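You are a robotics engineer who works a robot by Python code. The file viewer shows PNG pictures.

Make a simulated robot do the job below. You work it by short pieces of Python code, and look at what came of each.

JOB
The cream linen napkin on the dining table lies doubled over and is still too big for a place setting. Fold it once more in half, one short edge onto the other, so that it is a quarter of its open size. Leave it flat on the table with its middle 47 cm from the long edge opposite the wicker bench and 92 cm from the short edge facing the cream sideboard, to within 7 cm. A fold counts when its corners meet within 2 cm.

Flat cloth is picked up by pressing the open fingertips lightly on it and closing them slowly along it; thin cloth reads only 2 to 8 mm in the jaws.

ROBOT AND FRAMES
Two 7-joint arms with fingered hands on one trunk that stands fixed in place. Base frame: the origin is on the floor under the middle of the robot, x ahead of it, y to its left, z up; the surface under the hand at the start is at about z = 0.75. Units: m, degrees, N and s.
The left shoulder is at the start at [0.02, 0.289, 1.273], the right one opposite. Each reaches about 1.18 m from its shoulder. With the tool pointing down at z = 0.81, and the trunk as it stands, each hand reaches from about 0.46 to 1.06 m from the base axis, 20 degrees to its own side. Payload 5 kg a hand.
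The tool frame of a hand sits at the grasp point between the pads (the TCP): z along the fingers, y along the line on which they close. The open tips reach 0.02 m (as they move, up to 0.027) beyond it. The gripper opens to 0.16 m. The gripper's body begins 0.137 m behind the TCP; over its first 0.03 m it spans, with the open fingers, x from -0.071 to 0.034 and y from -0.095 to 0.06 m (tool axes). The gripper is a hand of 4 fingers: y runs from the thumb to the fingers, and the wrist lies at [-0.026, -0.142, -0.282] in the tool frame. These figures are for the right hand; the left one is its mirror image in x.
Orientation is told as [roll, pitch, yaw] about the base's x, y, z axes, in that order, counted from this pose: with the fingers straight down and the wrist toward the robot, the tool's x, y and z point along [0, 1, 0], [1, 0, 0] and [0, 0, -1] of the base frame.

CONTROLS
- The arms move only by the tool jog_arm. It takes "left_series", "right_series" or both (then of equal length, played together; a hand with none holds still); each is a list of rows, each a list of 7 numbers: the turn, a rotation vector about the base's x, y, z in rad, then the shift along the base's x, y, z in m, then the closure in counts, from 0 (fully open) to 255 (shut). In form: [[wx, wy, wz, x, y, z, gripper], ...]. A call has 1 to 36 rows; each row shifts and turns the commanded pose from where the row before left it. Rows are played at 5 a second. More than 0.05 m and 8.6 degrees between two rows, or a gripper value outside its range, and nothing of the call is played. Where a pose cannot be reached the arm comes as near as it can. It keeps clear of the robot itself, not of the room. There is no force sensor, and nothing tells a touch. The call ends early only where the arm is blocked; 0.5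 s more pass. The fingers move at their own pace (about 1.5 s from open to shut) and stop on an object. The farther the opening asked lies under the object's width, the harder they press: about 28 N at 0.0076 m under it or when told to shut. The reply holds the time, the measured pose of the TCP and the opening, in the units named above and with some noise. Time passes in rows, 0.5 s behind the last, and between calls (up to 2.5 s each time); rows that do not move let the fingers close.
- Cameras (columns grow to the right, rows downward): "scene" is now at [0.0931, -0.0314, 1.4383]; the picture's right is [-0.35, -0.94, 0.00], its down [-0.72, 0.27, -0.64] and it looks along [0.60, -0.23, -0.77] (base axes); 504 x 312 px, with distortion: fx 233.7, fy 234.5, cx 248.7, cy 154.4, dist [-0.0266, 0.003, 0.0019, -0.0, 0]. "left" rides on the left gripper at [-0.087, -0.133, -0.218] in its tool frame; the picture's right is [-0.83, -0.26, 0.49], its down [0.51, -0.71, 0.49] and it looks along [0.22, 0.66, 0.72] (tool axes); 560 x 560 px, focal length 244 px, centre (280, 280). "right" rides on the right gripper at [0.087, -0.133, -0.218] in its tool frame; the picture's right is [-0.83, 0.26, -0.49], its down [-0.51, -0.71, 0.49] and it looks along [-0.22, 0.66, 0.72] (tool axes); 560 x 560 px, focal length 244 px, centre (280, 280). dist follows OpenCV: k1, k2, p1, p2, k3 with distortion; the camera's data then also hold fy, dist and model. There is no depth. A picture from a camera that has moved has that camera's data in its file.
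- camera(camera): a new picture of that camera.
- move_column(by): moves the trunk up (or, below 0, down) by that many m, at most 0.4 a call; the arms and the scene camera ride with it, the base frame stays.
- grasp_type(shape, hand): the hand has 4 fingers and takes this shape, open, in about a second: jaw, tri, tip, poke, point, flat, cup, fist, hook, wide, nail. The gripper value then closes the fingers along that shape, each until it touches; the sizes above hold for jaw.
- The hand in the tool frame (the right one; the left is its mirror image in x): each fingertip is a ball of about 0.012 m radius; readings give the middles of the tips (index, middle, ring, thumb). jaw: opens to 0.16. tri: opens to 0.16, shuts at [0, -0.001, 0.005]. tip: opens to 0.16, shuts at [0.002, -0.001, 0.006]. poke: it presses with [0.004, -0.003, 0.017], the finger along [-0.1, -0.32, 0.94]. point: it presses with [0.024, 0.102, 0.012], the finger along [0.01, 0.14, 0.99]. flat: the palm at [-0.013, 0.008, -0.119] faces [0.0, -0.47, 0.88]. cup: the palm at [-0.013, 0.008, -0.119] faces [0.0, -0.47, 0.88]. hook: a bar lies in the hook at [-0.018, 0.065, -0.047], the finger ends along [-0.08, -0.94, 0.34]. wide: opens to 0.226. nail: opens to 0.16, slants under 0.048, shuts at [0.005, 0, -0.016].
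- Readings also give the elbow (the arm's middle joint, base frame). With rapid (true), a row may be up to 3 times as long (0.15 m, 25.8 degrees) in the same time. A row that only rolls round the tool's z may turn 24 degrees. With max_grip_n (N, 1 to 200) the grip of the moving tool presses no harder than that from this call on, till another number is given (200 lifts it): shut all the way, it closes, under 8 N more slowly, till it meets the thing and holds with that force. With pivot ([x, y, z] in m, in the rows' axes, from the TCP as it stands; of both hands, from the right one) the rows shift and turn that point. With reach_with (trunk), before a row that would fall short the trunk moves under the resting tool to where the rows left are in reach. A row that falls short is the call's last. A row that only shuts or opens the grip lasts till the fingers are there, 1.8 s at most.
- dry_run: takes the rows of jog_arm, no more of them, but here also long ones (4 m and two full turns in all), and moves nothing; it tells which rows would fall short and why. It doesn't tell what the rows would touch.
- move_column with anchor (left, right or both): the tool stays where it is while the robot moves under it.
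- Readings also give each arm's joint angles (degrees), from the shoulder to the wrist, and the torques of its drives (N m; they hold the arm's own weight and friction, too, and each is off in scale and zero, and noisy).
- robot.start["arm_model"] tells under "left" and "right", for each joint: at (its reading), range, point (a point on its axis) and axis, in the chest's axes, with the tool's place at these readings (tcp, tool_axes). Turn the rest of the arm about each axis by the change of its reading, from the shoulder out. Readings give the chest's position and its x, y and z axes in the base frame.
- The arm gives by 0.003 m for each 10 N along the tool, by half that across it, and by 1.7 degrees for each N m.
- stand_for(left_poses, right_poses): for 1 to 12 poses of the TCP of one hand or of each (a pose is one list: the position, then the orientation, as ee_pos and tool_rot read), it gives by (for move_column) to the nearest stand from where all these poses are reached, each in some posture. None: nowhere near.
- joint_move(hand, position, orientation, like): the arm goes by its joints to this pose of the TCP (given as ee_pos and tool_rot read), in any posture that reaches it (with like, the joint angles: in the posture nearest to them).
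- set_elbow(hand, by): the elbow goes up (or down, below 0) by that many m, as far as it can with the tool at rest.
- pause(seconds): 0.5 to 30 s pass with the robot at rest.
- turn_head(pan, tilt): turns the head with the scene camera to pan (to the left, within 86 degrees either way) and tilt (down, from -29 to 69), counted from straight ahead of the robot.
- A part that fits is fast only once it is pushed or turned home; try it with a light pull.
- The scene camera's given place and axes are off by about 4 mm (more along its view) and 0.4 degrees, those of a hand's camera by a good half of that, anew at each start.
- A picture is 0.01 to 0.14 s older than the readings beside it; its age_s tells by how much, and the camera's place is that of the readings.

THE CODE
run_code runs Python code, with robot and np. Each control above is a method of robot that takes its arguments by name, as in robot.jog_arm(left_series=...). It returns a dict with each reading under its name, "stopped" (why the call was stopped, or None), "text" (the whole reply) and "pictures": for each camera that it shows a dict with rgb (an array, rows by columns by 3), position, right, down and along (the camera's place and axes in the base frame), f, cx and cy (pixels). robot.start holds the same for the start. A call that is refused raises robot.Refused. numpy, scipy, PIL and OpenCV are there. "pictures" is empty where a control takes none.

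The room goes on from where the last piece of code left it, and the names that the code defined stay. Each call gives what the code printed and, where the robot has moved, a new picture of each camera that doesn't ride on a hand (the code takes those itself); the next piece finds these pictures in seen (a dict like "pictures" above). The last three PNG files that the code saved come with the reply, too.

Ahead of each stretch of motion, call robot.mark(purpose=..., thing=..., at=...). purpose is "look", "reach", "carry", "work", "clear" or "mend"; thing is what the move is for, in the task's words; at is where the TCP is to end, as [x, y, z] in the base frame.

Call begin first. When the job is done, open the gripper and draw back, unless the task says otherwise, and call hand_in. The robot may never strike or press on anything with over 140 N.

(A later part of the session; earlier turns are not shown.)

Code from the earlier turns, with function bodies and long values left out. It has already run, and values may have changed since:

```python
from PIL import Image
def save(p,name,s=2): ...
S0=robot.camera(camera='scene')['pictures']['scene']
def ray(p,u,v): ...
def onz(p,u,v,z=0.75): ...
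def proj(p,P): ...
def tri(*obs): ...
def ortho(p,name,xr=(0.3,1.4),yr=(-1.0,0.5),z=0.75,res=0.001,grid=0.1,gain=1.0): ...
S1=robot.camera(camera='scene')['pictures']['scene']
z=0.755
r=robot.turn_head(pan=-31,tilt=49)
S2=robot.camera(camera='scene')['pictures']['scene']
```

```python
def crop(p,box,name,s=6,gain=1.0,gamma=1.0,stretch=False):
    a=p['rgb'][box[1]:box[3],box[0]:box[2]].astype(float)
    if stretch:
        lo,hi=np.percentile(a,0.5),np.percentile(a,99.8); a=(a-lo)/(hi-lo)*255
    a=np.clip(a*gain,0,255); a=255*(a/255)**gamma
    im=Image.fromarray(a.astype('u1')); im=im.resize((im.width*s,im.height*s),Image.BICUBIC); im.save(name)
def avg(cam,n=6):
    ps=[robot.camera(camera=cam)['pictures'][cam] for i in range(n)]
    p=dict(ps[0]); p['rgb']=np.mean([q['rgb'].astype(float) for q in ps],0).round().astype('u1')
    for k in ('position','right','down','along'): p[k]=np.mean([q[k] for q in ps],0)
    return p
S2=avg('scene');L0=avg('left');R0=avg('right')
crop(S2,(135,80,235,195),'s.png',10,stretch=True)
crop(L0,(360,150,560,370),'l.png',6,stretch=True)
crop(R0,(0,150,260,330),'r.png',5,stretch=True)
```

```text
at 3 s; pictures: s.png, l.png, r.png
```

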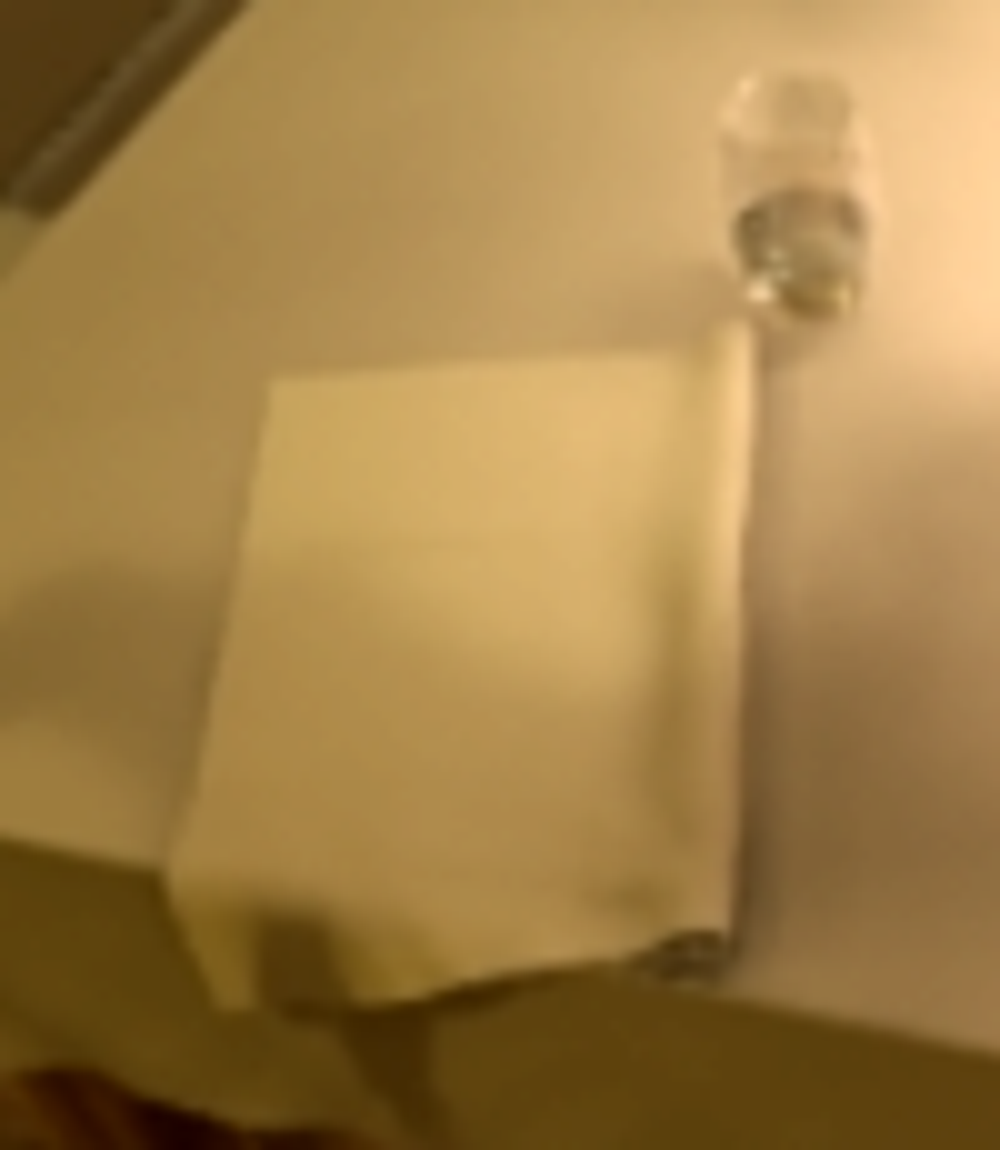

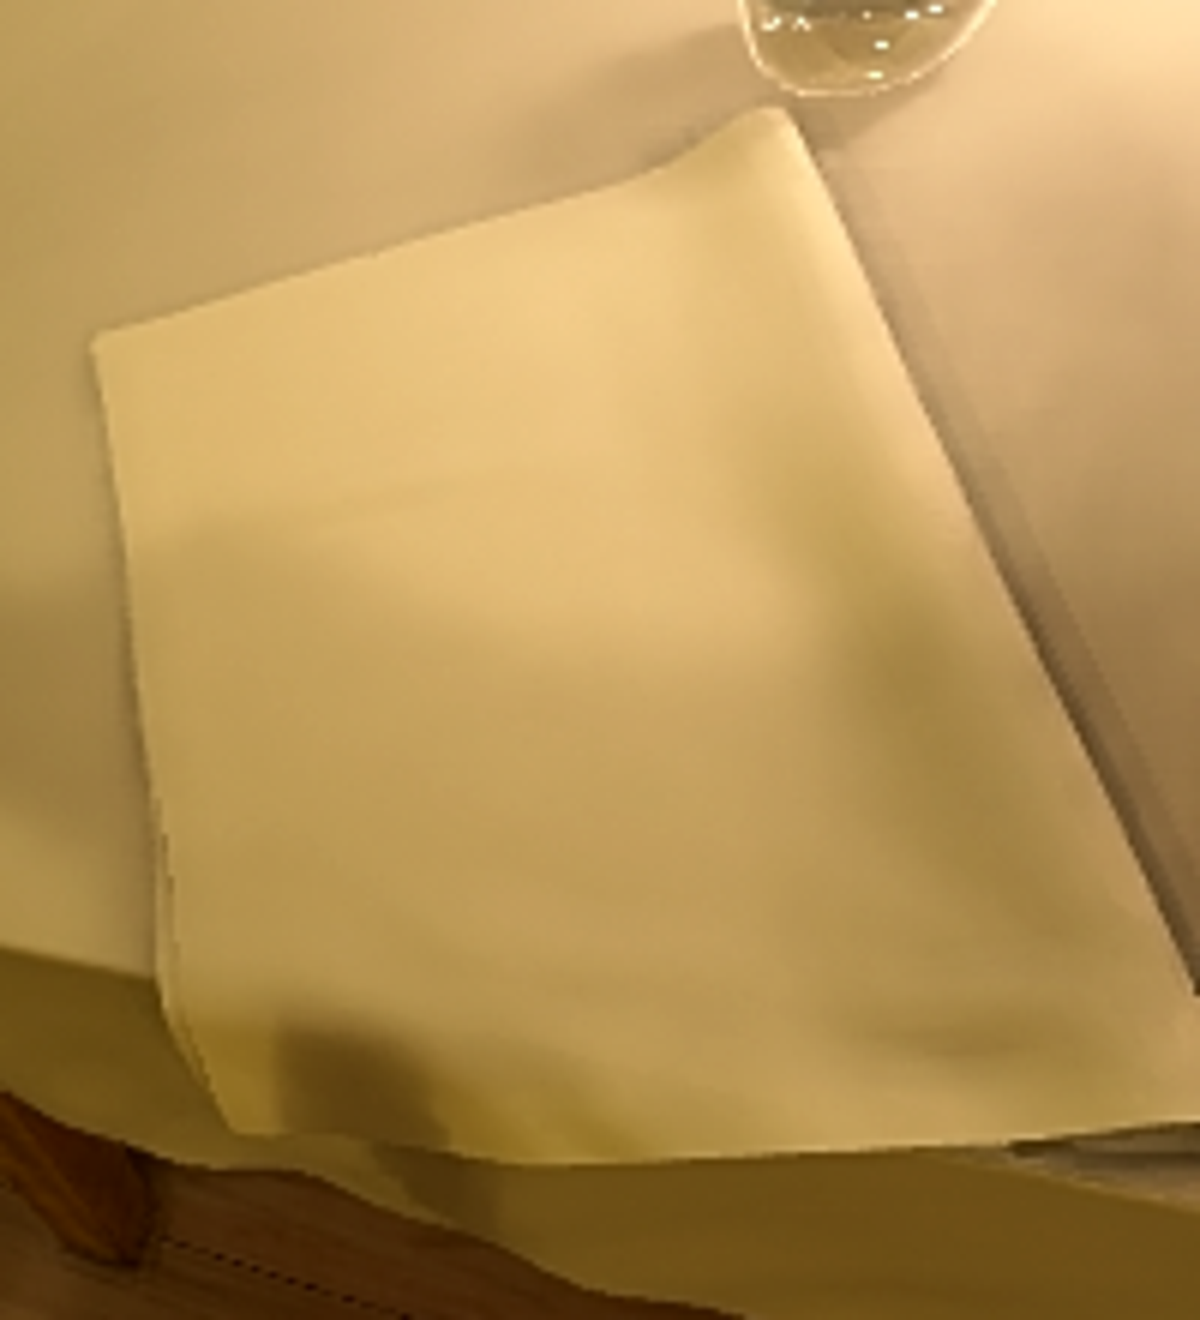

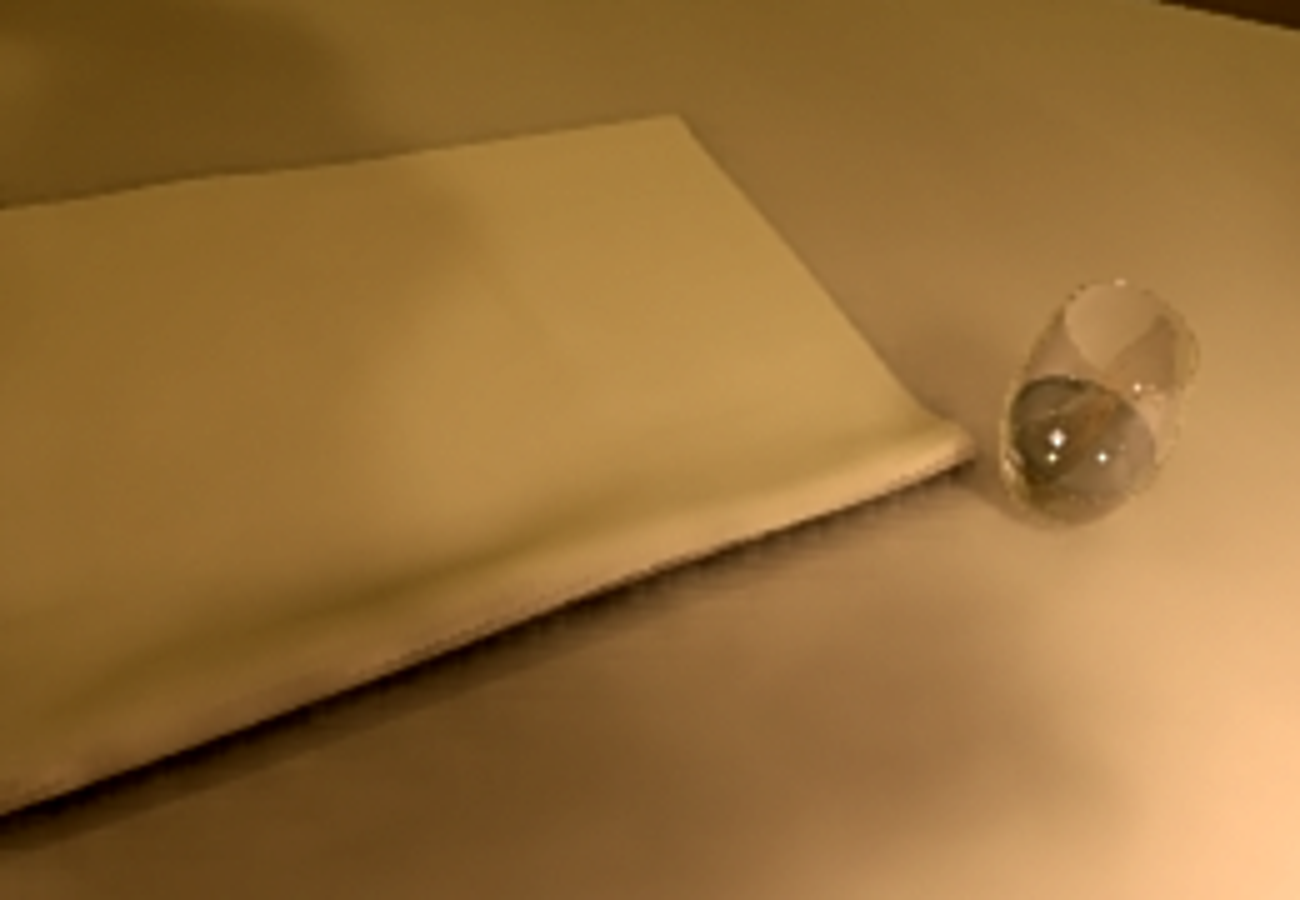

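```python
def cS(u,v): return (135+(u+.5)/10-.5,80+(v+.5)/10-.5)
def cL(u,v): return (360+(u+.5)/6-.5,150+(v+.5)/6-.5)
def cR(u,v): return (0+(u+.5)/5-.5,150+(v+.5)/5-.5)
print('FL LR',tri((L0,*cL(93,338)),(R0,*cR(680,114))))
print('FL all',tri((S2,*cS(273,381)),(L0,*cL(93,338)),(R0,*cR(680,114))))
print('NL',tri((S2,*cS(218,1008)),(L0,*cL(233,1133))))
print('edge cross',tri((S2,*cS(165,873)),(L0,*cL(158,980))))
print('near edge start',tri((S2,*cS(635,957)),(L0,*cL(1010,1143))))
for z in (0.75,0.755,0.76):
  print(z,'S',[np.round(onz(S2,*cS(*q),z),3) for q in [(273,381),(165,873),(635,957),(725,935),(715,980),(750,325)]])
  print(z,'L',[np.round(onz(L0,*cL(*q),z),3) for q in [(93,338),(158,980),(1010,1143)]])
  print(z,'R',[np.round(onz(R0,*cR(*q),z),3) for q in [(680,114),(975,455),(0,815)]])
print('glass rim',tri((L0,1037/2,208/2),(R0,*cR(1130,335))))
print('glass water',tri((L0,1015/2,282/2),(R0,*cR(1078,420))))
crop(L0,(260,250,380,340),'l.png',8,stretch=True)
crop(S2,(85,135,160,185),'s.png',12,stretch=True)
```

```text
FL LR (array([ 0.96349518, -0.12376612,  0.75247871]), [np.float64(0.001021080412624135), np.float64(0.0010210804126239775)])
FL all (array([ 0.96299547, -0.12418837,  0.75635669]), [np.float64(0.004870858272536346), np.float64(0.001768774726911322), np.float64(0.0035472811653431335)])
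NL (array([ 0.67733258, -0.00274085,  0.72533562]), [np.float64(0.0011032737974512993), np.float64(0.0011032737974513917)])
edge cross (array([ 0.71195998, -0.00624392,  0.76605213]), [np.float64(0.0005843654491508808), np.float64(0.0005843654491508236)])
near edge start (array([ 0.59117457, -0.13805571,  0.76200515]), [np.float64(0.0018800883403207252), np.float64(0.001880088340320732)])
0.75 S [array([ 0.979, -0.126,  0.75 ]), array([ 0.727, -0.006,  0.75 ]), array([ 0.601, -0.141,  0.75 ]), array([ 0.593, -0.173,  0.75 ]), array([ 0.577, -0.162,  0.75 ]), array([ 0.903, -0.326,  0.75 ])]
0.75 L [array([ 0.967, -0.125,  0.75 ]), array([ 0.719, -0.007,  0.75 ]), array([ 0.592, -0.141,  0.75 ])]
0.75 R [array([ 0.965, -0.123,  0.75 ]), array([ 0.88 , -0.316,  0.75 ]), array([ 0.597, -0.18 ,  0.75 ])]
0.755 S [array([ 0.973, -0.125,  0.755]), array([ 0.722, -0.006,  0.755]), array([ 0.598, -0.141,  0.755]), array([ 0.59 , -0.172,  0.755]), array([ 0.574, -0.161,  0.755]), array([ 0.897, -0.324,  0.755])]
0.755 L [array([ 0.962, -0.123,  0.755]), array([ 0.717, -0.006,  0.755]), array([ 0.592, -0.139,  0.755])]
0.755 R [array([ 0.959, -0.126,  0.755]), array([ 0.876, -0.317,  0.755]), array([ 0.596, -0.182,  0.755])]
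0.76 S [array([ 0.966, -0.125,  0.76 ]), array([ 0.718, -0.006,  0.76 ]), array([ 0.594, -0.14 ,  0.76 ]), array([ 0.586, -0.172,  0.76 ]), array([ 0.57, -0.16,  0.76]), array([ 0.891, -0.322,  0.76 ])]
0.76 L [array([ 0.957, -0.121,  0.76 ]), array([ 0.714, -0.006,  0.76 ]), array([ 0.591, -0.137,  0.76 ])]
0.76 R [array([ 0.954, -0.129,  0.76 ]), array([ 0.871, -0.318,  0.76 ]), array([ 0.595, -0.185,  0.76 ])]
glass rim (array([ 0.88085602, -0.35381158,  0.85926669]), [np.float64(0.00019487293355281514), np.float64(0.00019487293355255648)])
glass water (array([ 0.88347244, -0.34891945,  0.7973032 ]), [np.float64(0.0019572162024125983), np.float64(0.001957216202412715)])
at 3 s; pictures: l.png, s.png
```

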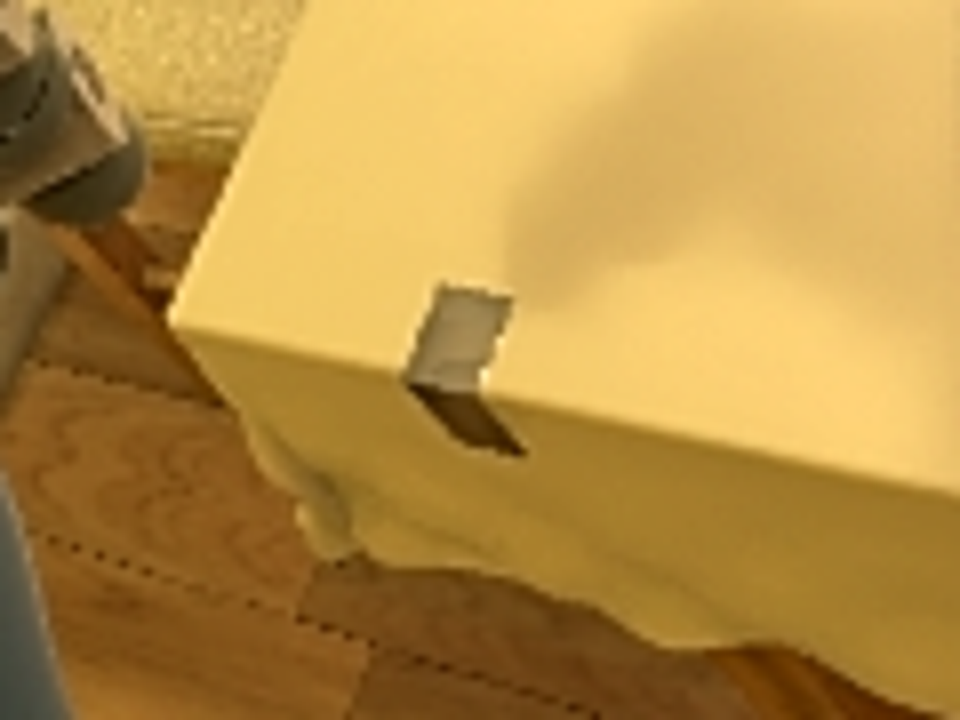

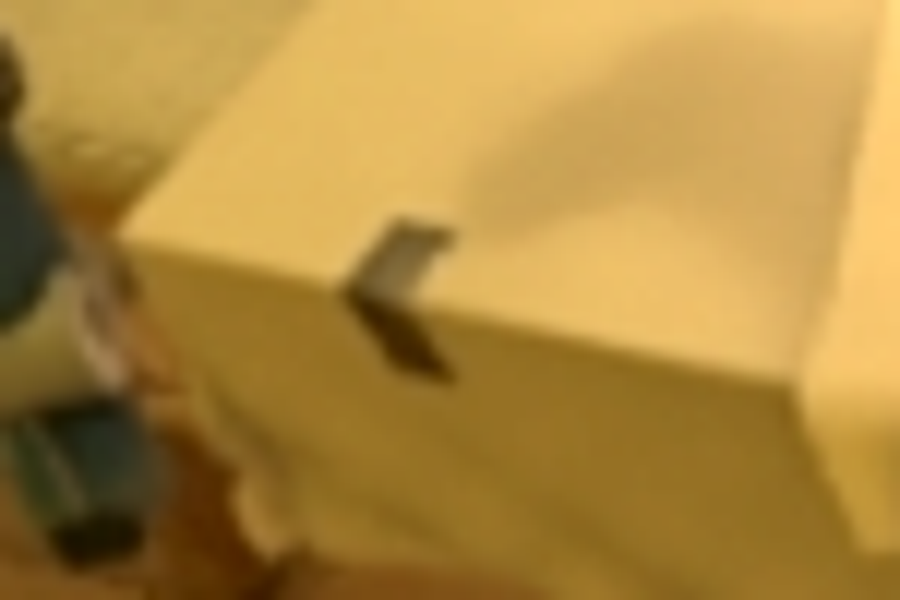

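```python
from scipy.spatial.transform import Rotation as Rot
from scipy.optimize import least_squares
def sub(x0,y0,s,u,v): return (x0+(u+.5)/s-.5,y0+(v+.5)/s-.5)
ZT=0.750
pairs=[(cS(273,381),np.array([0.9635,-0.124,0.7525])),
 (sub(85,135,12,343,292),onz(L0,*sub(260,250,8,405,381),ZT+.002)),
 (sub(85,135,12,400,217),onz(L0,*sub(260,250,8,440,285),ZT+.002)),
 (sub(85,135,12,118,240),onz(L0,*sub(260,250,8,168,323),ZT)),
 (sub(0,0,3,991,360),onz(R0,*sub(0,0,2,672,957),ZT)),
 (sub(0,0,3,555,157),tri((L0,*sub(0,0,2,757,157)),(R0,*sub(0,0,2,592,326)))[0]),
 (sub(0,0,3,951,415),onz(R0,*sub(0,0,2,521,1006),ZT+.008)),
]
def corr(p,x):
    q=dict(p); B=np.stack([p['right'],p['down'],p['along']],1); B2=B@Rot.from_rotvec(x[:3]).as_matrix()
    q['right'],q['down'],q['along']=B2.T; q['position']=p['position']+B@x[3:]; return q
def res(x): return np.concatenate([proj(corr(S2,x),P)[0,:2]-uv for uv,P in pairs]+[x[:3]/0.007*0.5,x[3:]/0.004*0.5])
xs=least_squares(res,np.zeros(6)).x; print(xs,np.round(res(xs),2)); print([np.round(P,3) for _,P in pairs])
S2c=corr(S2,xs)
C=pairs[3][1]; n2=onz(S2c,*sub(0,0,3,910,601),ZT); U=(n2-C)/np.linalg.norm(n2-C); V=np.array([-U[1],U[0],0])
def tab(P): return np.array([(P-C)@U,(P-C)@V])
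print(C,U,V)
for q in [(555,157),(1240,247),(1375,310),(1430,415),(700,555)]: print(q,tab(onz(S2c,*sub(0,0,3,*q),ZT)))
print('NL',tri((S2c,*cS(218,1008)),(L0,*cL(233,1133))), tab(tri((S2c,*cS(218,1008)),(L0,*cL(233,1133)))[0]))
print('NR',onz(S2c,*cS(715,980),ZT),tab(onz(S2c,*cS(715,980),ZT)))
R0m=np.array([[0,1,0],[1,0,0],[0,0,-1.]]).T
def RM(rpy): return Rot.from_euler('xyz',rpy,degrees=True).as_matrix()@R0m
def RPY(M): return Rot.from_matrix(M@R0m.T).as_euler('xyz',degrees=True)
def ori(head,theta,splay):
    # head: heading of napkin axis, theta: forward pitch, splay: turn about the closing axis (+ = fingers point to the left)
    return RM([0,-theta,head])@Rot.from_rotvec([0,np.radians(splay),0]).as_matrix()
print(ori(0,90,20)[:,2])
st=robot.start
def pose(st,h): return np.array(st[h+'_ee_pos']),RM(st[h+'_tool_rot'])
def row(a,b,g): return list(Rot.from_matrix(b[1]@a[1].T).as_rotvec())+list(np.array(b[0])-np.array(a[0]))+[g]
pl=(np.array([0.66,0.03,0.735]),ori(-26,80,-20)); pr=(np.array([0.54,-0.11,0.76]),ori(-26,75,10))
r=robot.dry_run(left_series=[row(pose(st,'left'),pl,120)],right_series=[row(pose(st,'right'),pr,120)]); print(r['text'])
```

```text
[-0.00590463  0.00050696  0.00178622  0.00067621  0.00169013  0.00119085] [ 0.01  0.    0.21 -0.18 -0.21  0.09  0.16 -0.2  -0.02 -0.44 -0.32  0.18
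  0.1   0.69 -0.42  0.04  0.13  0.08  0.21  0.15]
[array([ 0.964, -0.124,  0.752]), array([0.831, 0.108, 0.752]), array([0.853, 0.088, 0.752]), array([0.894, 0.168, 0.75 ]), array([ 0.571, -0.759,  0.75 ]), array([ 1.482, -0.428,  0.756]), array([ 0.506, -0.62 ,  0.758])]
[0.89447895 0.1682121  0.75      ] [-0.71149172 -0.70269448  0.        ] [ 0.70269448 -0.71149172  0.        ]
(555, 157) [-0.00481478  0.85072294]
(1240, 247) [1.30742717 0.85235038]
(1375, 310) [1.48882774 0.71600539]
(1430, 415) [1.48777159 0.47182255]
(700, 555) [5.63074466e-01 3.21957088e-04]
NL (array([ 0.68171337, -0.00218931,  0.71103673]), [np.float64(0.0003146939520284541), np.float64(0.00031469395202843434)]) [ 0.27112108 -0.02827   ]
NR [ 0.56970457 -0.15989607  0.75      ] [0.46163408 0.00522909]
[ 9.39692621e-01  3.42020143e-01 -2.08653677e-16]
every row is in reach
left fingertips at the last pose, as now bent (base frame): [[0.668, 0.014, 0.824], [0.691, 0.034, 0.823], [0.708, 0.058, 0.824], [0.647, 0.037, 0.643]]
right fingertips at the last pose, as now bent (base frame): [[0.567, -0.112, 0.849], [0.56, -0.141, 0.848], [0.546, -0.167, 0.849], [0.52, -0.101, 0.671]]
at 3 s; pictures: scene
```

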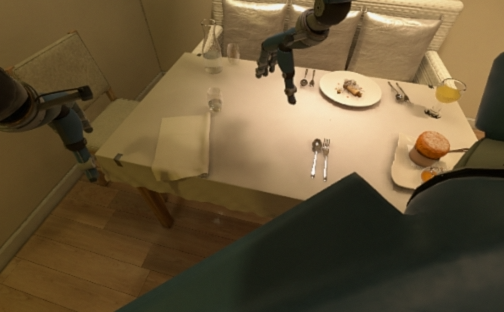

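```python
T=C+0.57*U+0.47*V; print(T)
AM=robot.start['arm_model']; CH=np.array(st['chest position']); CA=np.array(st['chest axes']).T
def fk(h,q,dz=0):
    m=AM[h]; pts=np.array(m['point']+[m['tcp']],float); ax=np.array(m['axis'],float); R=np.array(m['tool_axes']).T
    for i in range(7):
        Ri=Rot.from_rotvec(ax[i]/np.linalg.norm(ax[i])*np.radians(q[i]-m['at'][i])).as_matrix()
        pts[i+1:]=(pts[i+1:]-pts[i])@Ri.T+pts[i]; ax[i+1:]=ax[i+1:]@Ri.T; R=Ri@R
    return pts@CA.T+CH+[0,0,dz],CA@R
def ik(h,P,R,q0,dz=0,w=2e-5):
    rg=np.array(AM[h]['range']); q0=np.clip(q0,rg[:,0]+.1,rg[:,1]-.1)
    def f(q):
        p,Rq=fk(h,q,dz); return np.concatenate([p[-1]-P,0.2*Rot.from_matrix(Rq@R.T).as_rotvec(),w*(q-q0)])
    s=least_squares(f,q0,bounds=(rg[:,0],rg[:,1])); return s.x,np.linalg.norm(s.fun[:6])
def dn(hd): a=np.radians(hd); return np.array([np.cos(a),np.sin(a),0]),np.array([-np.sin(a),np.cos(a),0])
for sh in (0.02,0.035):
 for hd in (-20,-10,0):
  Tp=T-sh*V; d,n=dn(hd)
  out=[]
  for s,hh,th in [(-0.08,0.31,75),(0.0,0.23,70),(0.06,0.16,63),(0.03,0.13,58),(-0.06,0.025,40)]:
    P=Tp+s*d+0.08*n+[0,0,hh]; R=ori(hd,th,-25)
    W=P+R@np.array([0.026,-0.142,-0.282]); out.append(round(np.linalg.norm(W-np.array([0.02,0.289,1.273-0.26])),3))
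  print(sh,hd,out)
p,R=fk('left',AM['left']['at']); print(np.linalg.norm(p[3]-p[1]),np.linalg.norm(p[5]-p[3]),p)
q=np.array(AM['left']['at']); q[3]=2; p,R=fk('left',q); print(np.linalg.norm(p[5]-p[1]))
for e in (10,20,30): q[3]=e; p,R=fk('left',q); print(e,np.linalg.norm(p[5]-p[1]))
Tp=T-0.03*V; hd=-10; d,n=dn(hd)
LP=[];RP=[]
for s,hh,th in [(-0.08,0.31,75),(0.0,0.23,70),(0.06,0.16,63),(0.03,0.13,58),(-0.06,0.025,40)]:
    LP.append(list(Tp+s*d+0.08*n+[0,0,hh])+list(RPY(ori(hd,th,-25)))); RP.append(list(Tp+s*d-0.08*n+[0,0,hh])+list(RPY(ori(hd,th,5))))
print(robot.stand_for(left_poses=LP,right_poses=RP)['text'])
print(robot.stand_for(left_poses=LP+[list(pl[0])+list(RPY(pl[1]))],right_poses=RP+[list(pr[0])+list(RPY(pr[1]))])['text'])
```

```text
[ 0.81919507 -0.56672486  0.75      ]
0.02 -20 [np.float64(0.737), np.float64(0.809), np.float64(0.865), np.float64(0.838), np.float64(0.774)]
0.02 -10 [np.float64(0.736), np.float64(0.799), np.float64(0.849), np.float64(0.825), np.float64(0.77)]
0.02 0 [np.float64(0.755), np.float64(0.804), np.float64(0.845), np.float64(0.826), np.float64(0.783)]
0.035 -20 [np.float64(0.722), np.float64(0.794), np.float64(0.851), np.float64(0.823), np.float64(0.759)]
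0.035 -10 [np.float64(0.721), np.float64(0.784), np.float64(0.834), np.float64(0.81), np.float64(0.755)]
0.035 0 [np.float64(0.74), np.float64(0.789), np.float64(0.83), np.float64(0.811), np.float64(0.769)]
0.4485852876896272 0.4142533189292117 [[0.01986118 0.20930087 1.27339362]
 [0.0198429  0.29020168 1.27331205]
 [0.09331546 0.2631203  1.38233079]
 [0.29187866 0.19252356 1.61636349]
 [0.37906844 0.17041681 1.51358771]
 [0.50172322 0.14371696 1.26254293]
 [0.53501876 0.14364113 1.21880719]
 [0.64576874 0.11690216 0.98144641]]
0.8611211038273565
10 0.8628195226816784
20 0.8590416284631682
30 0.8487364640474062
by: None
by: None
at 3 s; pictures: scene
```

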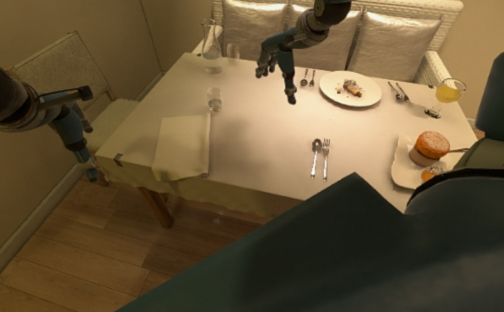

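```python
def O(head,theta,roll=0): return RM([0,-theta,head])@Rot.from_rotvec([0,0,np.radians(roll)]).as_matrix()
seedsL=[np.array(x,float) for x in ([90,-20,80,40,0,0,0],[100,-20,30,50,40,10,-25],[90,-20,-80,40,0,0,0],[80,-20,100,40,-60,0,0])]
def bestik(h,P,R,dz,seeds):
    return min((ik(h,P,R,s,dz) for s in seeds),key=lambda a:a[1])
def sf(LP=None,RP=None):
    kw={}
    if LP: kw['left_poses']=[list(map(float,p))+list(map(float,RPY(R))) for p,R in LP]
    if RP: kw['right_poses']=[list(map(float,p))+list(map(float,RPY(R))) for p,R in RP]
    return robot.stand_for(**kw)['text']
for P,hd,th in [((0.735,-0.46,0.775),-45,45),((0.735,-0.48,0.775),-50,45),((0.835,-0.46,0.90),-52,63),((0.85,-0.47,0.90),-52,63),((0.85,-0.48,0.90),-55,60),((0.86,-0.485,0.90),-55,58),((0.72,-0.46,1.07),-45,70)]:
    q,e=bestik('left',np.array(P),O(hd,th),-0.27,seedsL)
    print(P,hd,th,np.round(q),round(e,4),np.round(fk('left',q,-0.27)[0][[3,5]],3).tolist(),sf([(P,O(hd,th))]))
```

```text
(0.735, -0.46, 0.775) -45 45 [107. -23.  47.  69.  -2.  38. -37.] 0.0 [[0.411, 0.093, 1.099], [0.541, -0.229, 0.874]] by: -0.2
(0.735, -0.48, 0.775) -50 45 [104. -22.  49.  64. -11.  31. -35.] 0.0 [[0.417, 0.097, 1.078], [0.562, -0.233, 0.874]] by: -0.2
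(0.835, -0.46, 0.9) -52 63 [ 96. -17.  59.  49. -48.  31. -15.] 0.0 [[0.438, 0.13, 1.028], [0.661, -0.195, 0.901]] by: None
(0.85, -0.47, 0.9) -52 63 [ 82. -17.  88.  42. -72.  17. -24.] 0.0 [[0.434, 0.128, 0.943], [0.676, -0.205, 0.901]] by: None
(0.85, -0.48, 0.9) -55 60 [ 86. -19.  82.  36. -85.  14.  -2.] 0.0 [[0.43, 0.111, 0.968], [0.691, -0.207, 0.918]] by: None
(0.86, -0.485, 0.9) -55 58 [ 89. -23.  73.  29. -91.  15.  15.] 0.0001 [[0.418, 0.085, 0.985], [0.701, -0.212, 0.929]] by: None
(0.72, -0.46, 1.07) -45 70 [129. -23.  47.  78.  -6.  55. -19.] 0.0 [[0.346, 0.095, 1.241], [0.517, -0.22, 1.033]] by: -0.2
at 3 s; pictures: scene
```

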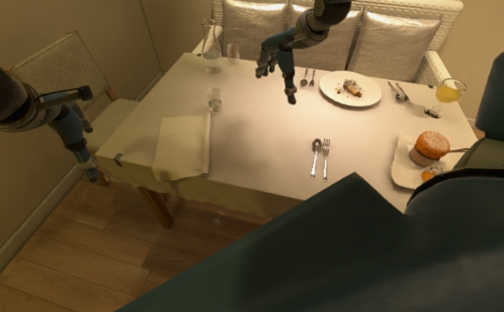

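```python
for P in [(0.80,-0.46,0.90),(0.82,-0.46,0.90),(0.835,-0.46,0.90),(0.82,-0.47,0.92),(0.85,-0.47,0.90)]:
  print(P,[(hd,th,sf([(P,O(hd,th))])) for hd,th in [(-45,63),(-52,50),(-52,63),(-60,55),(-45,50)]])
r=robot.dry_run(left_series=[row(pose(st,'left'),(np.array((0.835,-0.46,0.90)),O(-52,60)),120)],right_series=[[0,0,0,-0.1,-0.25,0.05,0]]); print(r['text'])
```

```text
(0.8, -0.46, 0.9) [(-45, 63, 'by: -0.2'), (-52, 50, 'by: -0.2'), (-52, 63, 'by: -0.2'), (-60, 55, 'by: -0.2'), (-45, 50, 'by: -0.2')]
(0.82, -0.46, 0.9) [(-45, 63, 'by: -0.2'), (-52, 50, 'by: -0.2'), (-52, 63, 'by: -0.2'), (-60, 55, 'by: None'), (-45, 50, 'by: -0.2')]
(0.835, -0.46, 0.9) [(-45, 63, 'by: -0.2'), (-52, 50, 'by: -0.2'), (-52, 63, 'by: None'), (-60, 55, 'by: None'), (-45, 50, 'by: -0.2')]
(0.82, -0.47, 0.92) [(-45, 63, 'by: -0.2'), (-52, 50, 'by: -0.2'), (-52, 63, 'by: -0.2'), (-60, 55, 'by: None'), (-45, 50, 'by: -0.2')]
(0.85, -0.47, 0.9) [(-45, 63, 'by: None'), (-52, 50, 'by: None'), (-52, 63, 'by: None'), (-60, 55, 'by: None'), (-45, 50, 'by: None')]
left hand would fall short: row 1 (row 1: joint 2 at its end (1 is at the shoulder); short by 0.02 m and 3.0 degrees; the last pose is in reach with the trunk moved by -0.05 m; with reach_with the robot looks for a place from which the rows are in reach)
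left fingertips at the last pose, as now bent (base frame): [[0.856, -0.504, 0.976], [0.88, -0.487, 0.977], [0.9, -0.465, 0.981], [0.807, -0.424, 0.818]]
right fingertips at the last pose, as now bent (base frame): [[0.633, -0.727, 1.021], [0.634, -0.757, 1.02], [0.635, -0.786, 1.026], [0.449, -0.738, 1.023]]
at 3 s; pictures: scene
```

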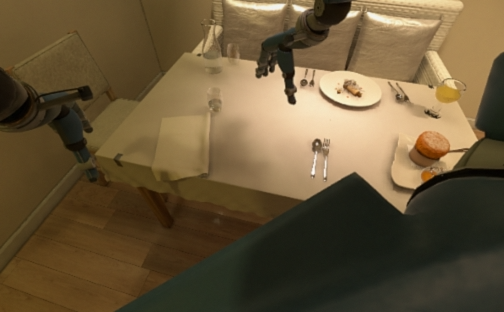

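```python
for P,hd,th in [((0.85,-0.47,0.90),-50,58),((0.86,-0.48,0.90),-52,58),((0.87,-0.49,0.90),-52,58),((0.86,-0.47,0.90),-45,55),((0.85,-0.48,0.90),-45,55)]:
    r=robot.dry_run(left_series=[row(pose(st,'left'),(np.array(P),O(hd,th)),120)],right_series=[[0,0,0,-0.1,-0.25,0.05,0]]); print(P,hd,th,r['text'].split('\n')[0][:260])
    print([ (dz,round(bestik('left',np.array(P),O(hd,th),dz,seedsL[:2])[1],4)) for dz in (-0.1,-0.15,-0.2,-0.27)])
```

```text
(0.85, -0.47, 0.9) -50 58 left hand would fall short: row 1 (row 1: joint 2 at its end (1 is at the shoulder); short by 0.031 m and 4.0 degrees; the last pose is in reach with the trunk moved by -0.1 m; with reach_with the robot looks for a place from which the rows are in reach)
[(-0.1, np.float64(0.0031)), (-0.15, np.float64(0.0)), (-0.2, np.float64(0.0)), (-0.27, np.float64(0.0))]
(0.86, -0.48, 0.9) -52 58 left hand would fall short: row 1 (row 1: joint 2 at its end (1 is at the shoulder); short by 0.045 m and 6.0 degrees; the last pose is in reach with the trunk moved by -0.2 m; with reach_with the robot looks for a place from which the rows are in reach)
[(-0.1, np.float64(0.0176)), (-0.15, np.float64(0.0072)), (-0.2, np.float64(0.0002)), (-0.27, np.float64(0.0))]
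(0.87, -0.49, 0.9) -52 58 left hand would fall short: row 1 (row 1: joint 2 at its end (1 is at the shoulder); short by 0.059 m and 7.0 degrees; no clear posture reaches the last pose from here; with reach_with the robot looks for a place from which the rows are in reach)
[(-0.1, np.float64(0.0307)), (-0.15, np.float64(0.0205)), (-0.2, np.float64(0.0125)), (-0.27, np.float64(0.0051))]
(0.86, -0.47, 0.9) -45 55 left hand would fall short: row 1 (row 1: joint 2 at its end (1 is at the shoulder); short by 0.031 m and 4.0 degrees; the last pose is in reach with the trunk moved by -0.15 m; with reach_with the robot looks for a place from which the rows are in reach)
[(-0.1, np.float64(0.0058)), (-0.15, np.float64(0.0)), (-0.2, np.float64(0.0)), (-0.27, np.float64(0.0))]
(0.85, -0.48, 0.9) -45 55 left hand would fall short: row 1 (row 1: joint 2 at its end (1 is at the shoulder); short by 0.032 m and 4.0 degrees; the last pose is in reach with the trunk moved by -0.15 m; with reach_with the robot looks for a place from which the rows are in reach)
[(-0.1, np.float64(0.0072)), (-0.15, np.float64(0.0001)), (-0.2, np.float64(0.0)), (-0.27, np.float64(0.0))]
at 3 s; pictures: scene
```

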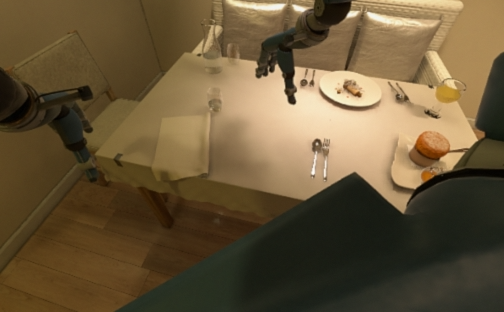

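```python
from scipy.spatial.transform import Slerp
from scipy.interpolate import PchipInterpolator, CubicSpline
def TB(u,v,z): return np.array([*(C+u*U+v*V)[:2],z])
GL=np.array([0.882,-0.352])
def handpts(h,P,R,half=0.093):
    sx=1 if h=='right' else -1
    L=[(0.011,half,0.008,.012),(-0.019,half,0.008,.012),(-0.048,half,0.003,.012),(0,-half,0.008,.012),(0,-(half*0.6+0.035),-0.04,.018),(0,-0.075,-0.11,.025),
       (-0.06,0.04,-0.11,.02),(0.02,0.04,-0.11,.02),(-0.055,-0.05,-0.16,.025),(-0.05,half*0.5+0.05,-0.05,.015),(0.087,-0.133,-0.218,.03),(-0.026,-0.142,-0.282,.06)]
    L=np.array(L); L[:,0]*=sx
    return L[:,:3]@R.T+P,L[:,3]
def clear(h,P,R,half=0.093):
    X,r=handpts(h,P,R,half); u=(X-C)@U; v=(X-C)@V
    dv=np.maximum(0,-v); du=np.maximum(0,-u); dz=np.maximum(0,X[:,2]-ZT)
    dt=np.where((dv+du+dz)>0,np.sqrt(dv**2+du**2+dz**2),np.maximum(X[:,2]-ZT,-v))-r
    dg=np.hypot(np.maximum(0,np.linalg.norm(X[:,:2]-GL,axis=1)-0.038),np.maximum(0,X[:,2]-0.862))-r
    return round(dt.min(),3),int(dt.argmin()),round(dg.min(),3)
def ease(n,a=0.25):
    t=(np.arange(n)+.5)/n; w=np.minimum(1,np.minimum(t,1-t)/a); w=0.15+0.85*w; return np.concatenate([[0],np.cumsum(w)/w.sum()])
def path(keys,n,ts=None,a=0.25):
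    # keys: list of (P,R,g)
    ts=np.linspace(0,1,len(keys)) if ts is None else np.array(ts,float)
    s=np.clip(ease(n,a),0,1)
    f=PchipInterpolator(ts,np.array([k[0] for k in keys])); sl=Slerp(ts,Rot.from_matrix([k[1] for k in keys]))
    return [(f(x),sl(x).as_matrix(),float(np.interp(x,ts,[k[2] for k in keys]))) for x in s]
def rows(ps): return [[float(x) for x in row(a,b,round(b[2]))] for a,b in zip(ps[:-1],ps[1:])]
def mx(rs): a=np.array(rs); return round(np.degrees(np.linalg.norm(a[:,:3],axis=1).max()),1),round(np.linalg.norm(a[:,3:6],axis=1).max(),3)
def half(g): return 0.093-0.08*g/255
def show(r):
    print('t',r['time_s'],'stopped',r['stopped'])
    for h in ('left','right'):
        P,R=pose(r,h); print(h,P,r[h+'_tool_rot'],'open',r[h+'_opening'],'elbow',r[h+'_elbow'],'q',r[h+'_joint angles'])
        print('   tips uvz',[ [*np.round(tab(P+R@np.array(t)),4).tolist(),round(float((P+R@np.array(t))[2]),4)] for t in r[h+'_fingertips']])
cur=robot.camera(camera='scene'); print(cur.keys())
cur=st
RLg=O(-66,88); RRg=O(-20,78)
Lpre=TB(0.282,-0.03,0.737)-0.065*dn(-66)[0]; Rpre=TB(0.43,-0.058,0.765)-0.045*dn(-20)[0]
print(Lpre,Rpre)
a=pose(cur,'left'); b=pose(cur,'right')
def mid(A,B,t): return Slerp([0,1],Rot.from_matrix([A,B]))(t).as_matrix()
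pL=path([(*a,0),(Lpre,RLg,95)],20)
pR=path([(*b,0),(np.array([0.545,-0.2,0.925]),mid(b[1],RRg,0.58),70),(Rpre,RRg,120)],20,ts=[0,0.58,1])
print(mx(rows(pL)),mx(rows(pR)))
print([clear('left',p,R,half(g))[0] for p,R,g in pL]); print([clear('right',p,R,half(g))[0] for p,R,g in pR])
print(robot.dry_run(left_series=rows(pL),right_series=rows(pR))['text'])
q=np.array(AM['right']['at'])
for p,R,g in pR: q,e=ik('right',p,R,q)
print(np.round(q),e,fk('right',q)[0][[3,5]])
q=np.array(AM['left']['at'])
for p,R,g in pL: q,e=ik('left',p,R,q)
print(np.round(q),e,fk('left',q)[0][[3,5]])
```

```text
dict_keys(['stopped', 'text', 'taken', 'pictures'])
[0.64631956 0.05077747 0.737     ] [ 0.50549506 -0.0772891   0.765     ]
(np.float64(6.7), np.float64(0.016)) (np.float64(5.1), np.float64(0.036))
[np.float64(0.215), np.float64(0.213), np.float64(0.21), np.float64(0.206), np.float64(0.2), np.float64(0.193), np.float64(0.185), np.float64(0.176), np.float64(0.167), np.float64(0.158), np.float64(0.148), np.float64(0.139), np.float64(0.128), np.float64(0.118), np.float64(0.108), np.float64(0.098), np.float64(0.09), np.float64(0.083), np.float64(0.078), np.float64(0.075), np.float64(0.073)]
[np.float64(0.204), np.float64(0.203), np.float64(0.199), np.float64(0.194), np.float64(0.187), np.float64(0.178), np.float64(0.167), np.float64(0.156), np.float64(0.145), np.float64(0.133), np.float64(0.121), np.float64(0.111), np.float64(0.101), np.float64(0.09), np.float64(0.08), np.float64(0.073), np.float64(0.074), np.float64(0.079), np.float64(0.085), np.float64(0.086), np.float64(0.082)]
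right hand would fall short: row 8, 9, 10, 11, 12, 18, 19, 20 (row 8: joint 4 at its end (1 is at the shoulder); short by 0.028 m and 4.0 degrees; another posture of the arm reaches the last pose; with reach_with the robot looks for a place from which the rows are in reach)
left fingertips at the last pose, as now bent (base frame): [[0.638, 0.041, 0.828], [0.666, 0.052, 0.829], [0.69, 0.069, 0.83], [0.645, 0.053, 0.644]]
right fingertips at the last pose, as now bent (base frame): [[0.53, -0.076, 0.854], [0.521, -0.104, 0.855], [0.505, -0.13, 0.857], [0.489, -0.072, 0.675]]
[ 86. -23.  20. 109.  45. 115.  -0.] 0.11647394045568124 [[ 0.42405115 -0.10246611  1.21462143]
 [ 0.25317766 -0.01818874  0.84677514]]
[ 49.   7.  25.  23. -80. 108.  25.] 1.1293119379352464e-05 [[0.33360733 0.3301944  0.95539493]
 [0.55371475 0.32345578 0.60453666]]
at 3 s; pictures: scene
```

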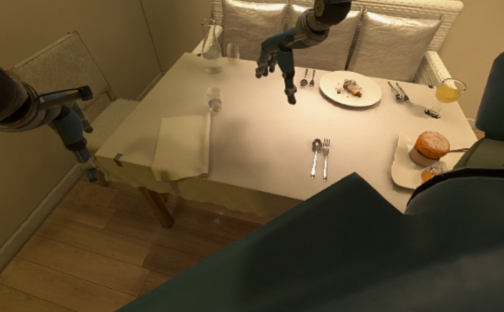

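```python
rng=np.random.default_rng(0)
def sols(h,P,R,dz,n=25):
    rg=np.array(AM[h]['range']); out=[]
    for i in range(n):
        q,e=ik(h,P,R,rg[:,0]+(rg[:,1]-rg[:,0])*rng.uniform(.1,.9,7),dz,w=1e-6)
        if e<1e-3: out.append((q,fk(h,q,dz)[0][3]))
    out.sort(key=lambda a:a[1][2]); return out
for dz in (0,-0.2):
  for nm,h,P,R in [('Rgrasp78','right',TB(0.43,-0.02,0.76),O(-20,78)),('Rgrasp60','right',TB(0.43,-0.02,0.76),O(-20,60)),('Lgrasp','left',TB(0.282,-0.02,0.74),O(-66,88))]:
    print(dz,nm)
    s=sols(h,P,R,dz)
    for q,el in s[::max(1,len(s)//6)]: print('  ',np.round(q).astype(int),np.round(el,2),'v',round(tab(el)[1],2))
```

```text
0 Rgrasp78
   [-11  -1 147  82  46 -67 122] [-0.04 -0.26  0.83] v -0.35
   [  17   18  100   82   88 -100  108] [ 0.15 -0.39  0.86] v -0.12
   [ 19  18  96  82 -89 103 -72] [ 0.17 -0.39  0.86] v -0.11
   [ 31  18  80  82 -76 115 -70] [ 0.24 -0.39  0.89] v -0.06
   [  31   18   79   82  104 -115  110] [ 0.24 -0.39  0.9 ] v -0.06
   [ 31  18  79  82 -76 115 -70] [ 0.24 -0.39  0.9 ] v -0.06
   [ 31  18  79  82 -76 115 -70] [ 0.24 -0.39  0.9 ] v -0.06
0 Rgrasp60
   [ -13    3  143  100 -106   58  -82] [-0.06 -0.29  0.83] v -0.34
   [-16  -1 147 100  69 -53  99] [-0.07 -0.26  0.84] v -0.38
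   [ 15  21 105 100 103 -93  97] [ 0.14 -0.42  0.86] v -0.11
   [ 38  22  76 100 -56 115 -74] [ 0.28 -0.42  0.93] v -0.01
   [ 38  22  76 100 -56 115 -74] [ 0.28 -0.42  0.93] v -0.01
   [ 38  22  76 100 -56 115 -74] [ 0.28 -0.42  0.93] v -0.01
   [ 38  22  76 100 -56 115 -74] [ 0.28 -0.42  0.93] v -0.01
0 Lgrasp
-0.2 Rgrasp78
   [ -4  11 132 113  72 -67  88] [ 0.01 -0.35  0.63] v -0.25
   [ 10  21 116 113 -97  84 -96] [ 0.11 -0.42  0.65] v -0.14
   [ 36  26  87 113 -81 110 -96] [ 0.26 -0.45  0.73] v -0.0
   [ 41  25  82 113 -78 115 -95] [ 0.29 -0.45  0.75] v 0.01
   [ 41  25  82 113 -77 115 -95] [ 0.29 -0.45  0.75] v 0.01
   [ 41  25  82 113 -77 115 -95] [ 0.29 -0.45  0.75] v 0.01
   [ 41  25  82 113 -77 115 -95] [ 0.29 -0.45  0.75] v 0.01
-0.2 Rgrasp60
   [ -5   7 135 125  95 -66  64] [ 0.   -0.31  0.63] v -0.28
   [ -1  10 131 125  97 -71  65] [ 0.03 -0.34  0.63] v -0.24
   [  8  17 121 125 102 -84  67] [ 0.1  -0.39  0.64] v -0.16
   [-18 -10 147 125  85 -43  64] [-0.09 -0.2   0.65] v -0.43
   [ 15  20 115 125 106 -91  69] [ 0.14 -0.41  0.66] v -0.11
   [ 18  22 112 125 107 -94  70] [ 0.17 -0.42  0.67] v -0.09
   [ 19  22 111 125 108 -95  70] [ 0.17 -0.43  0.67] v -0.09
   [  41   26   90  125  -60  115 -101] [ 0.29 -0.45  0.76] v 0.02
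   [  41   26   90  125  -60  115 -101] [ 0.29 -0.45  0.76] v 0.02
   [  41   26   90  125  -60  115 -101] [ 0.29 -0.45  0.76] v 0.02
-0.2 Lgrasp
   [  22   18  147   72  -14  -57 -128] [0.21 0.41 0.68] v -0.65
   [  22   18  147   72  -14  -57 -128] [0.21 0.41 0.68] v -0.65
   [  28   24  133   72    3  -56 -138] [0.24 0.45 0.71] v -0.66
   [  28   24  132   72    4  -56 -139] [0.24 0.45 0.72] v -0.66
   [  29   25  130   72    7  -57 -141] [0.24 0.46 0.72] v -0.66
   [  45   32  100   72   37  -63 -158] [0.31 0.5  0.79] v -0.65
   [  60   31   72   72 -120   73   12] [0.36 0.49 0.87] v -0.6
   [  63   30   67   72   64  -76 -170] [0.37 0.49 0.88] v -0.59
   [  68   28   58   72   71  -81 -172] [0.39 0.47 0.9 ] v -0.57
   [  68   27   57   72 -109   81    8] [0.39 0.47 0.91] v -0.57
   [  72   25   50   72 -103   85    7] [0.41 0.46 0.92] v -0.55
at 3 s; pictures: none, as the robot has not moved
```

```python
for dz in (0,):
  for nm,h,P,R in [('R-10,50','right',TB(0.43,-0.02,0.765),O(-10,50)),('R0,50','right',TB(0.43,-0.02,0.765),O(0,50)),('L78','left',TB(0.282,-0.02,0.735),O(-66,78))]:
    print(dz,nm)
    s=sols(h,P,R,dz,20)
    for q,el in s[::max(1,len(s)//6)]: print('  ',np.round(q).astype(int),np.round(el,2),'v',round(tab(el)[1],2))
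RLg=O(-66,78)
pL=path([(*a,0),(Lpre,RLg,95)],20)
for hd,th in [(-10,50),(0,50),(-5,55),(-10,45)]:
  RRg=O(hd,th); Rpre=TB(0.43,-0.058,0.772)-0.035*dn(hd)[0]
  for m,t in [(np.array([0.58,-0.2,0.88]),0.5),(np.array([0.6,-0.17,0.87]),0.35)]:
    pR=path([(*b,0),(m,mid(b[1],RRg,t),90),(Rpre,RRg,120)],20,ts=[0,0.62,1])
    print(hd,th,t,min(clear('right',p,R,half(g))[0] for p,R,g in pR),robot.dry_run(left_series=rows(pL),right_series=rows(pR))['text'].split('\n')[0][:250])
```

```text
0 R-10,50
   [ -2  22 128 112 106 -65  85] [ 0.02 -0.43  0.85] v -0.19
   [ 23  31  97 112 -60  90 -84] [ 0.18 -0.49  0.91] v -0.03
   [ 48  29  68 112 -43 108 -70] [ 0.31 -0.47  0.99] v 0.05
   [ 58  24  56 112 -34 115 -61] [ 0.37 -0.44  1.03] v 0.06
   [ 58  24  56 112 -34 115 -61] [ 0.37 -0.44  1.03] v 0.06
   [ 87 -22  11 112  35 114   4] [ 0.43 -0.12  1.22] v -0.12
0 R0,50
   [-15  16 146 115 104 -38  80] [-0.07 -0.39  0.85] v -0.28
   [ -5  27 132 115 -72  52 -94] [ 0.01 -0.47  0.86] v -0.17
   [ 23  38  98 115 -61  78 -81] [ 0.17 -0.54  0.93] v -0.01
   [ 34  38  84 115 124 -86 104] [ 0.23 -0.54  0.96] v 0.03
   [ 40  38  77 115 -53  90 -73] [ 0.26 -0.53  0.98] v 0.05
   [ 55  33  59 115 -44 101 -64] [ 0.33 -0.5   1.04] v 0.08
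   [ 74  17  35 115 -24 115 -43] [ 0.43 -0.4   1.12] v 0.08
   [ 87 -22   4 115  25 115   7] [ 0.43 -0.12  1.22] v -0.12
   [ 87 -23   3 115  25 114   7] [ 0.43 -0.11  1.22] v -0.13
0 L78
   [ 27   9 147  39 157  74  45] [0.25 0.34 0.89] v -0.58
   [ 27  10 146  39 158  74  44] [0.25 0.34 0.89] v -0.58
   [ 28  11 141  39 164  74  43] [0.25 0.35 0.89] v -0.58
   [ 28  11 140  39 164  74  43] [0.25 0.35 0.89] v -0.58
   [  36  -19 -109   39   54  105   53] [0.29 0.18 0.93] v -0.44
   [  56   11   42   39 -100   89   18] [0.37 0.36 1.  ] v -0.5
   [  59   -9  -25   38  148 -110 -153] [0.38 0.23 1.02] v -0.41
   [  60    5   18   38  104  -98 -162] [0.39 0.32 1.02] v -0.46
   [ 60   1   8  39 -66 101  19] [0.39 0.3  1.02] v -0.44
   [ 61  -2  -1  39 -57 104  21] [0.39 0.28 1.02] v -0.43
-10 50 0.5 0.056 right hand would fall short: row 18, 19, 20 (row 18: joint 2, 6 at its end (1 is at the shoulder); short by 0.014 m and 2.0 degrees; another posture of the arm reaches the last pose; with reach_with the robot looks for a place from which the rows are
-10 50 0.35 0.056 right hand would fall short: row 18, 19, 20 (row 18: joint 2, 6 at its end (1 is at the shoulder); short by 0.006 m and 1.0 degrees; another posture of the arm reaches the last pose; with reach_with the robot looks for a place from which the rows are
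0 50 0.5 0.054 right hand would fall short: row 18, 19, 20 (row 18: joint 2, 6 at its end (1 is at the shoulder); short by 0.017 m and 3.0 degrees; another posture of the arm reaches the last pose; with reach_with the robot looks for a place from which the rows are
0 50 0.35 0.054 right hand would fall short: row 18, 19, 20 (row 18: joint 2, 6 at its end (1 is at the shoulder); short by 0.007 m and 2.0 degrees; another posture of the arm reaches the last pose; with reach_with the robot looks for a place from which the rows are
-5 55 0.5 0.053 right hand would fall short: row 17, 18, 19, 20 (row 17: joint 2, 6 at its end (1 is at the shoulder); short by 0.019 m and 3.0 degrees; another posture of the arm reaches the last pose; with reach_with the robot looks for a place from which the rows
-5 55 0.35 0.054 right hand would fall short: row 17, 18, 19, 20 (row 17: joint 2, 6 at its end (1 is at the shoulder); short by 0.006 m and 2.0 degrees; another posture of the arm reaches the last pose; with reach_with the robot looks for a place from which the rows
-10 45 0.5 0.052 right hand would fall short: row 20 (row 20: joint 2, 6 at its end (1 is at the shoulder); short by 0.008 m and 1.0 degrees; another posture of the arm reaches the last pose; with reach_with the robot looks for a place from which the rows are in reac
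-10 45 0.35 0.052 right hand would fall short: row 20 (row 20: joint 2, 6 at its end (1 is at the shoulder); short by 0.006 m and 1.0 degrees; another posture of the arm reaches the last pose; with reach_with the robot looks for a place from which the rows are in reac
at 3 s; pictures: scene
```

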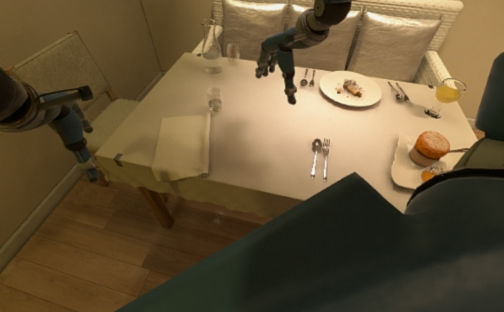

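```python
def elbow_to(h,q,zel,dz=0,steps=10):
    p,R=fk(h,q,dz); P=p[-1]; z0=p[3,2]; rg=np.array(AM[h]['range'])
    for z in np.linspace(z0,zel,steps+1)[1:]:
        q0=q.copy()
        def f(q):
            p,Rq=fk(h,q,dz); return np.concatenate([p[-1]-P,0.2*Rot.from_matrix(Rq@R.T).as_rotvec(),[0.3*(p[3,2]-z)],1e-5*(q-q0)])
        q=least_squares(f,np.clip(q0,rg[:,0]+.1,rg[:,1]-.1),bounds=(rg[:,0],rg[:,1])).x
    return q
def track(h,q,ps,dz=0,every=4):
    for i,(p,R,g) in enumerate(ps):
        q,e=ik(h,p,R,q,dz)
        if i%every==0 or i==len(ps)-1 or e>1e-3:
            el=fk(h,q,dz)[0][3]; print('   ',i,np.round(q).astype(int),round(e,4),'elbow',np.round(el,2),'v',round(tab(el)[1],2))
    return q
RRg=O(-8,52); Rpre=TB(0.43,-0.058,0.772)-0.035*dn(-8)[0]
pR=path([(*b,0),(np.array([0.58,-0.19,0.875]),mid(b[1],RRg,0.5),90),(Rpre,RRg,120)],20,ts=[0,0.62,1])
for zel in (1.45,1.35):
    q=elbow_to('right',np.array(AM['right']['at']),zel); print(zel); qR=track('right',q,pR)
print('left'); qL=track('left',np.array(AM['left']['at']),pL)
```

```text
1.45
    0 [ 148   60   13  113   72   32 -125] 0.0 elbow [ 0.17 -0.67  1.45] v 0.09
    4 [ 140   62   23  123   49   40 -101] 0.0 elbow [ 0.19 -0.68  1.42] v 0.1
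    8 [118  53  37 135  20  63 -69] 0.0 elbow [ 0.29 -0.63  1.38] v 0.14
    12 [ 98  35  43 137   5  92 -52] 0.0 elbow [ 0.4  -0.52  1.3 ] v 0.15
    16 [ 62  28  58 125 -30 115 -67] 0.0 elbow [ 0.37 -0.47  1.06] v 0.09
    20 [ 45  25  64 115 -50 115 -73] 0.0 elbow [ 0.31 -0.45  0.97] v 0.03
1.35
    0 [ 132   73   39  113   69   47 -133] 0.0 elbow [ 0.15 -0.71  1.35] v 0.1
    4 [ 127   70   41  123   51   49 -111] 0.0 elbow [ 0.17 -0.7   1.36] v 0.11
    8 [110  58  48 135  21  66 -77] 0.0 elbow [ 0.27 -0.65  1.34] v 0.15
    12 [ 92  40  50 137   2  93 -59] 0.0 elbow [ 0.38 -0.55  1.26] v 0.15
    16 [ 62  28  58 125 -30 115 -67] 0.0 elbow [ 0.37 -0.47  1.06] v 0.09
    20 [ 45  25  64 115 -50 115 -73] 0.0 elbow [ 0.31 -0.45  0.97] v 0.03
left
    0 [145 -13  12 116  42  11 -26] 0.0 elbow [0.29 0.18 1.61] v -0.43
    4 [136   4  20 123  21  33 -24] 0.0 elbow [0.35 0.31 1.57] v -0.48
    8 [115  22  21 123 -22  56 -20] 0.0 elbow [0.41 0.45 1.42] v -0.54
    12 [ 95  26  20 106 -60  72  -9] 0.0 elbow [0.43 0.47 1.28] v -0.54
    16 [ 75  19  21  74 -81  91   4] 0.0 elbow [0.42 0.42 1.13] v -0.51
    20 [ 62  13  23  49 -86 100  13] 0.0 elbow [0.39 0.38 1.04] v -0.5
at 3 s; pictures: none, as the robot has not moved
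```

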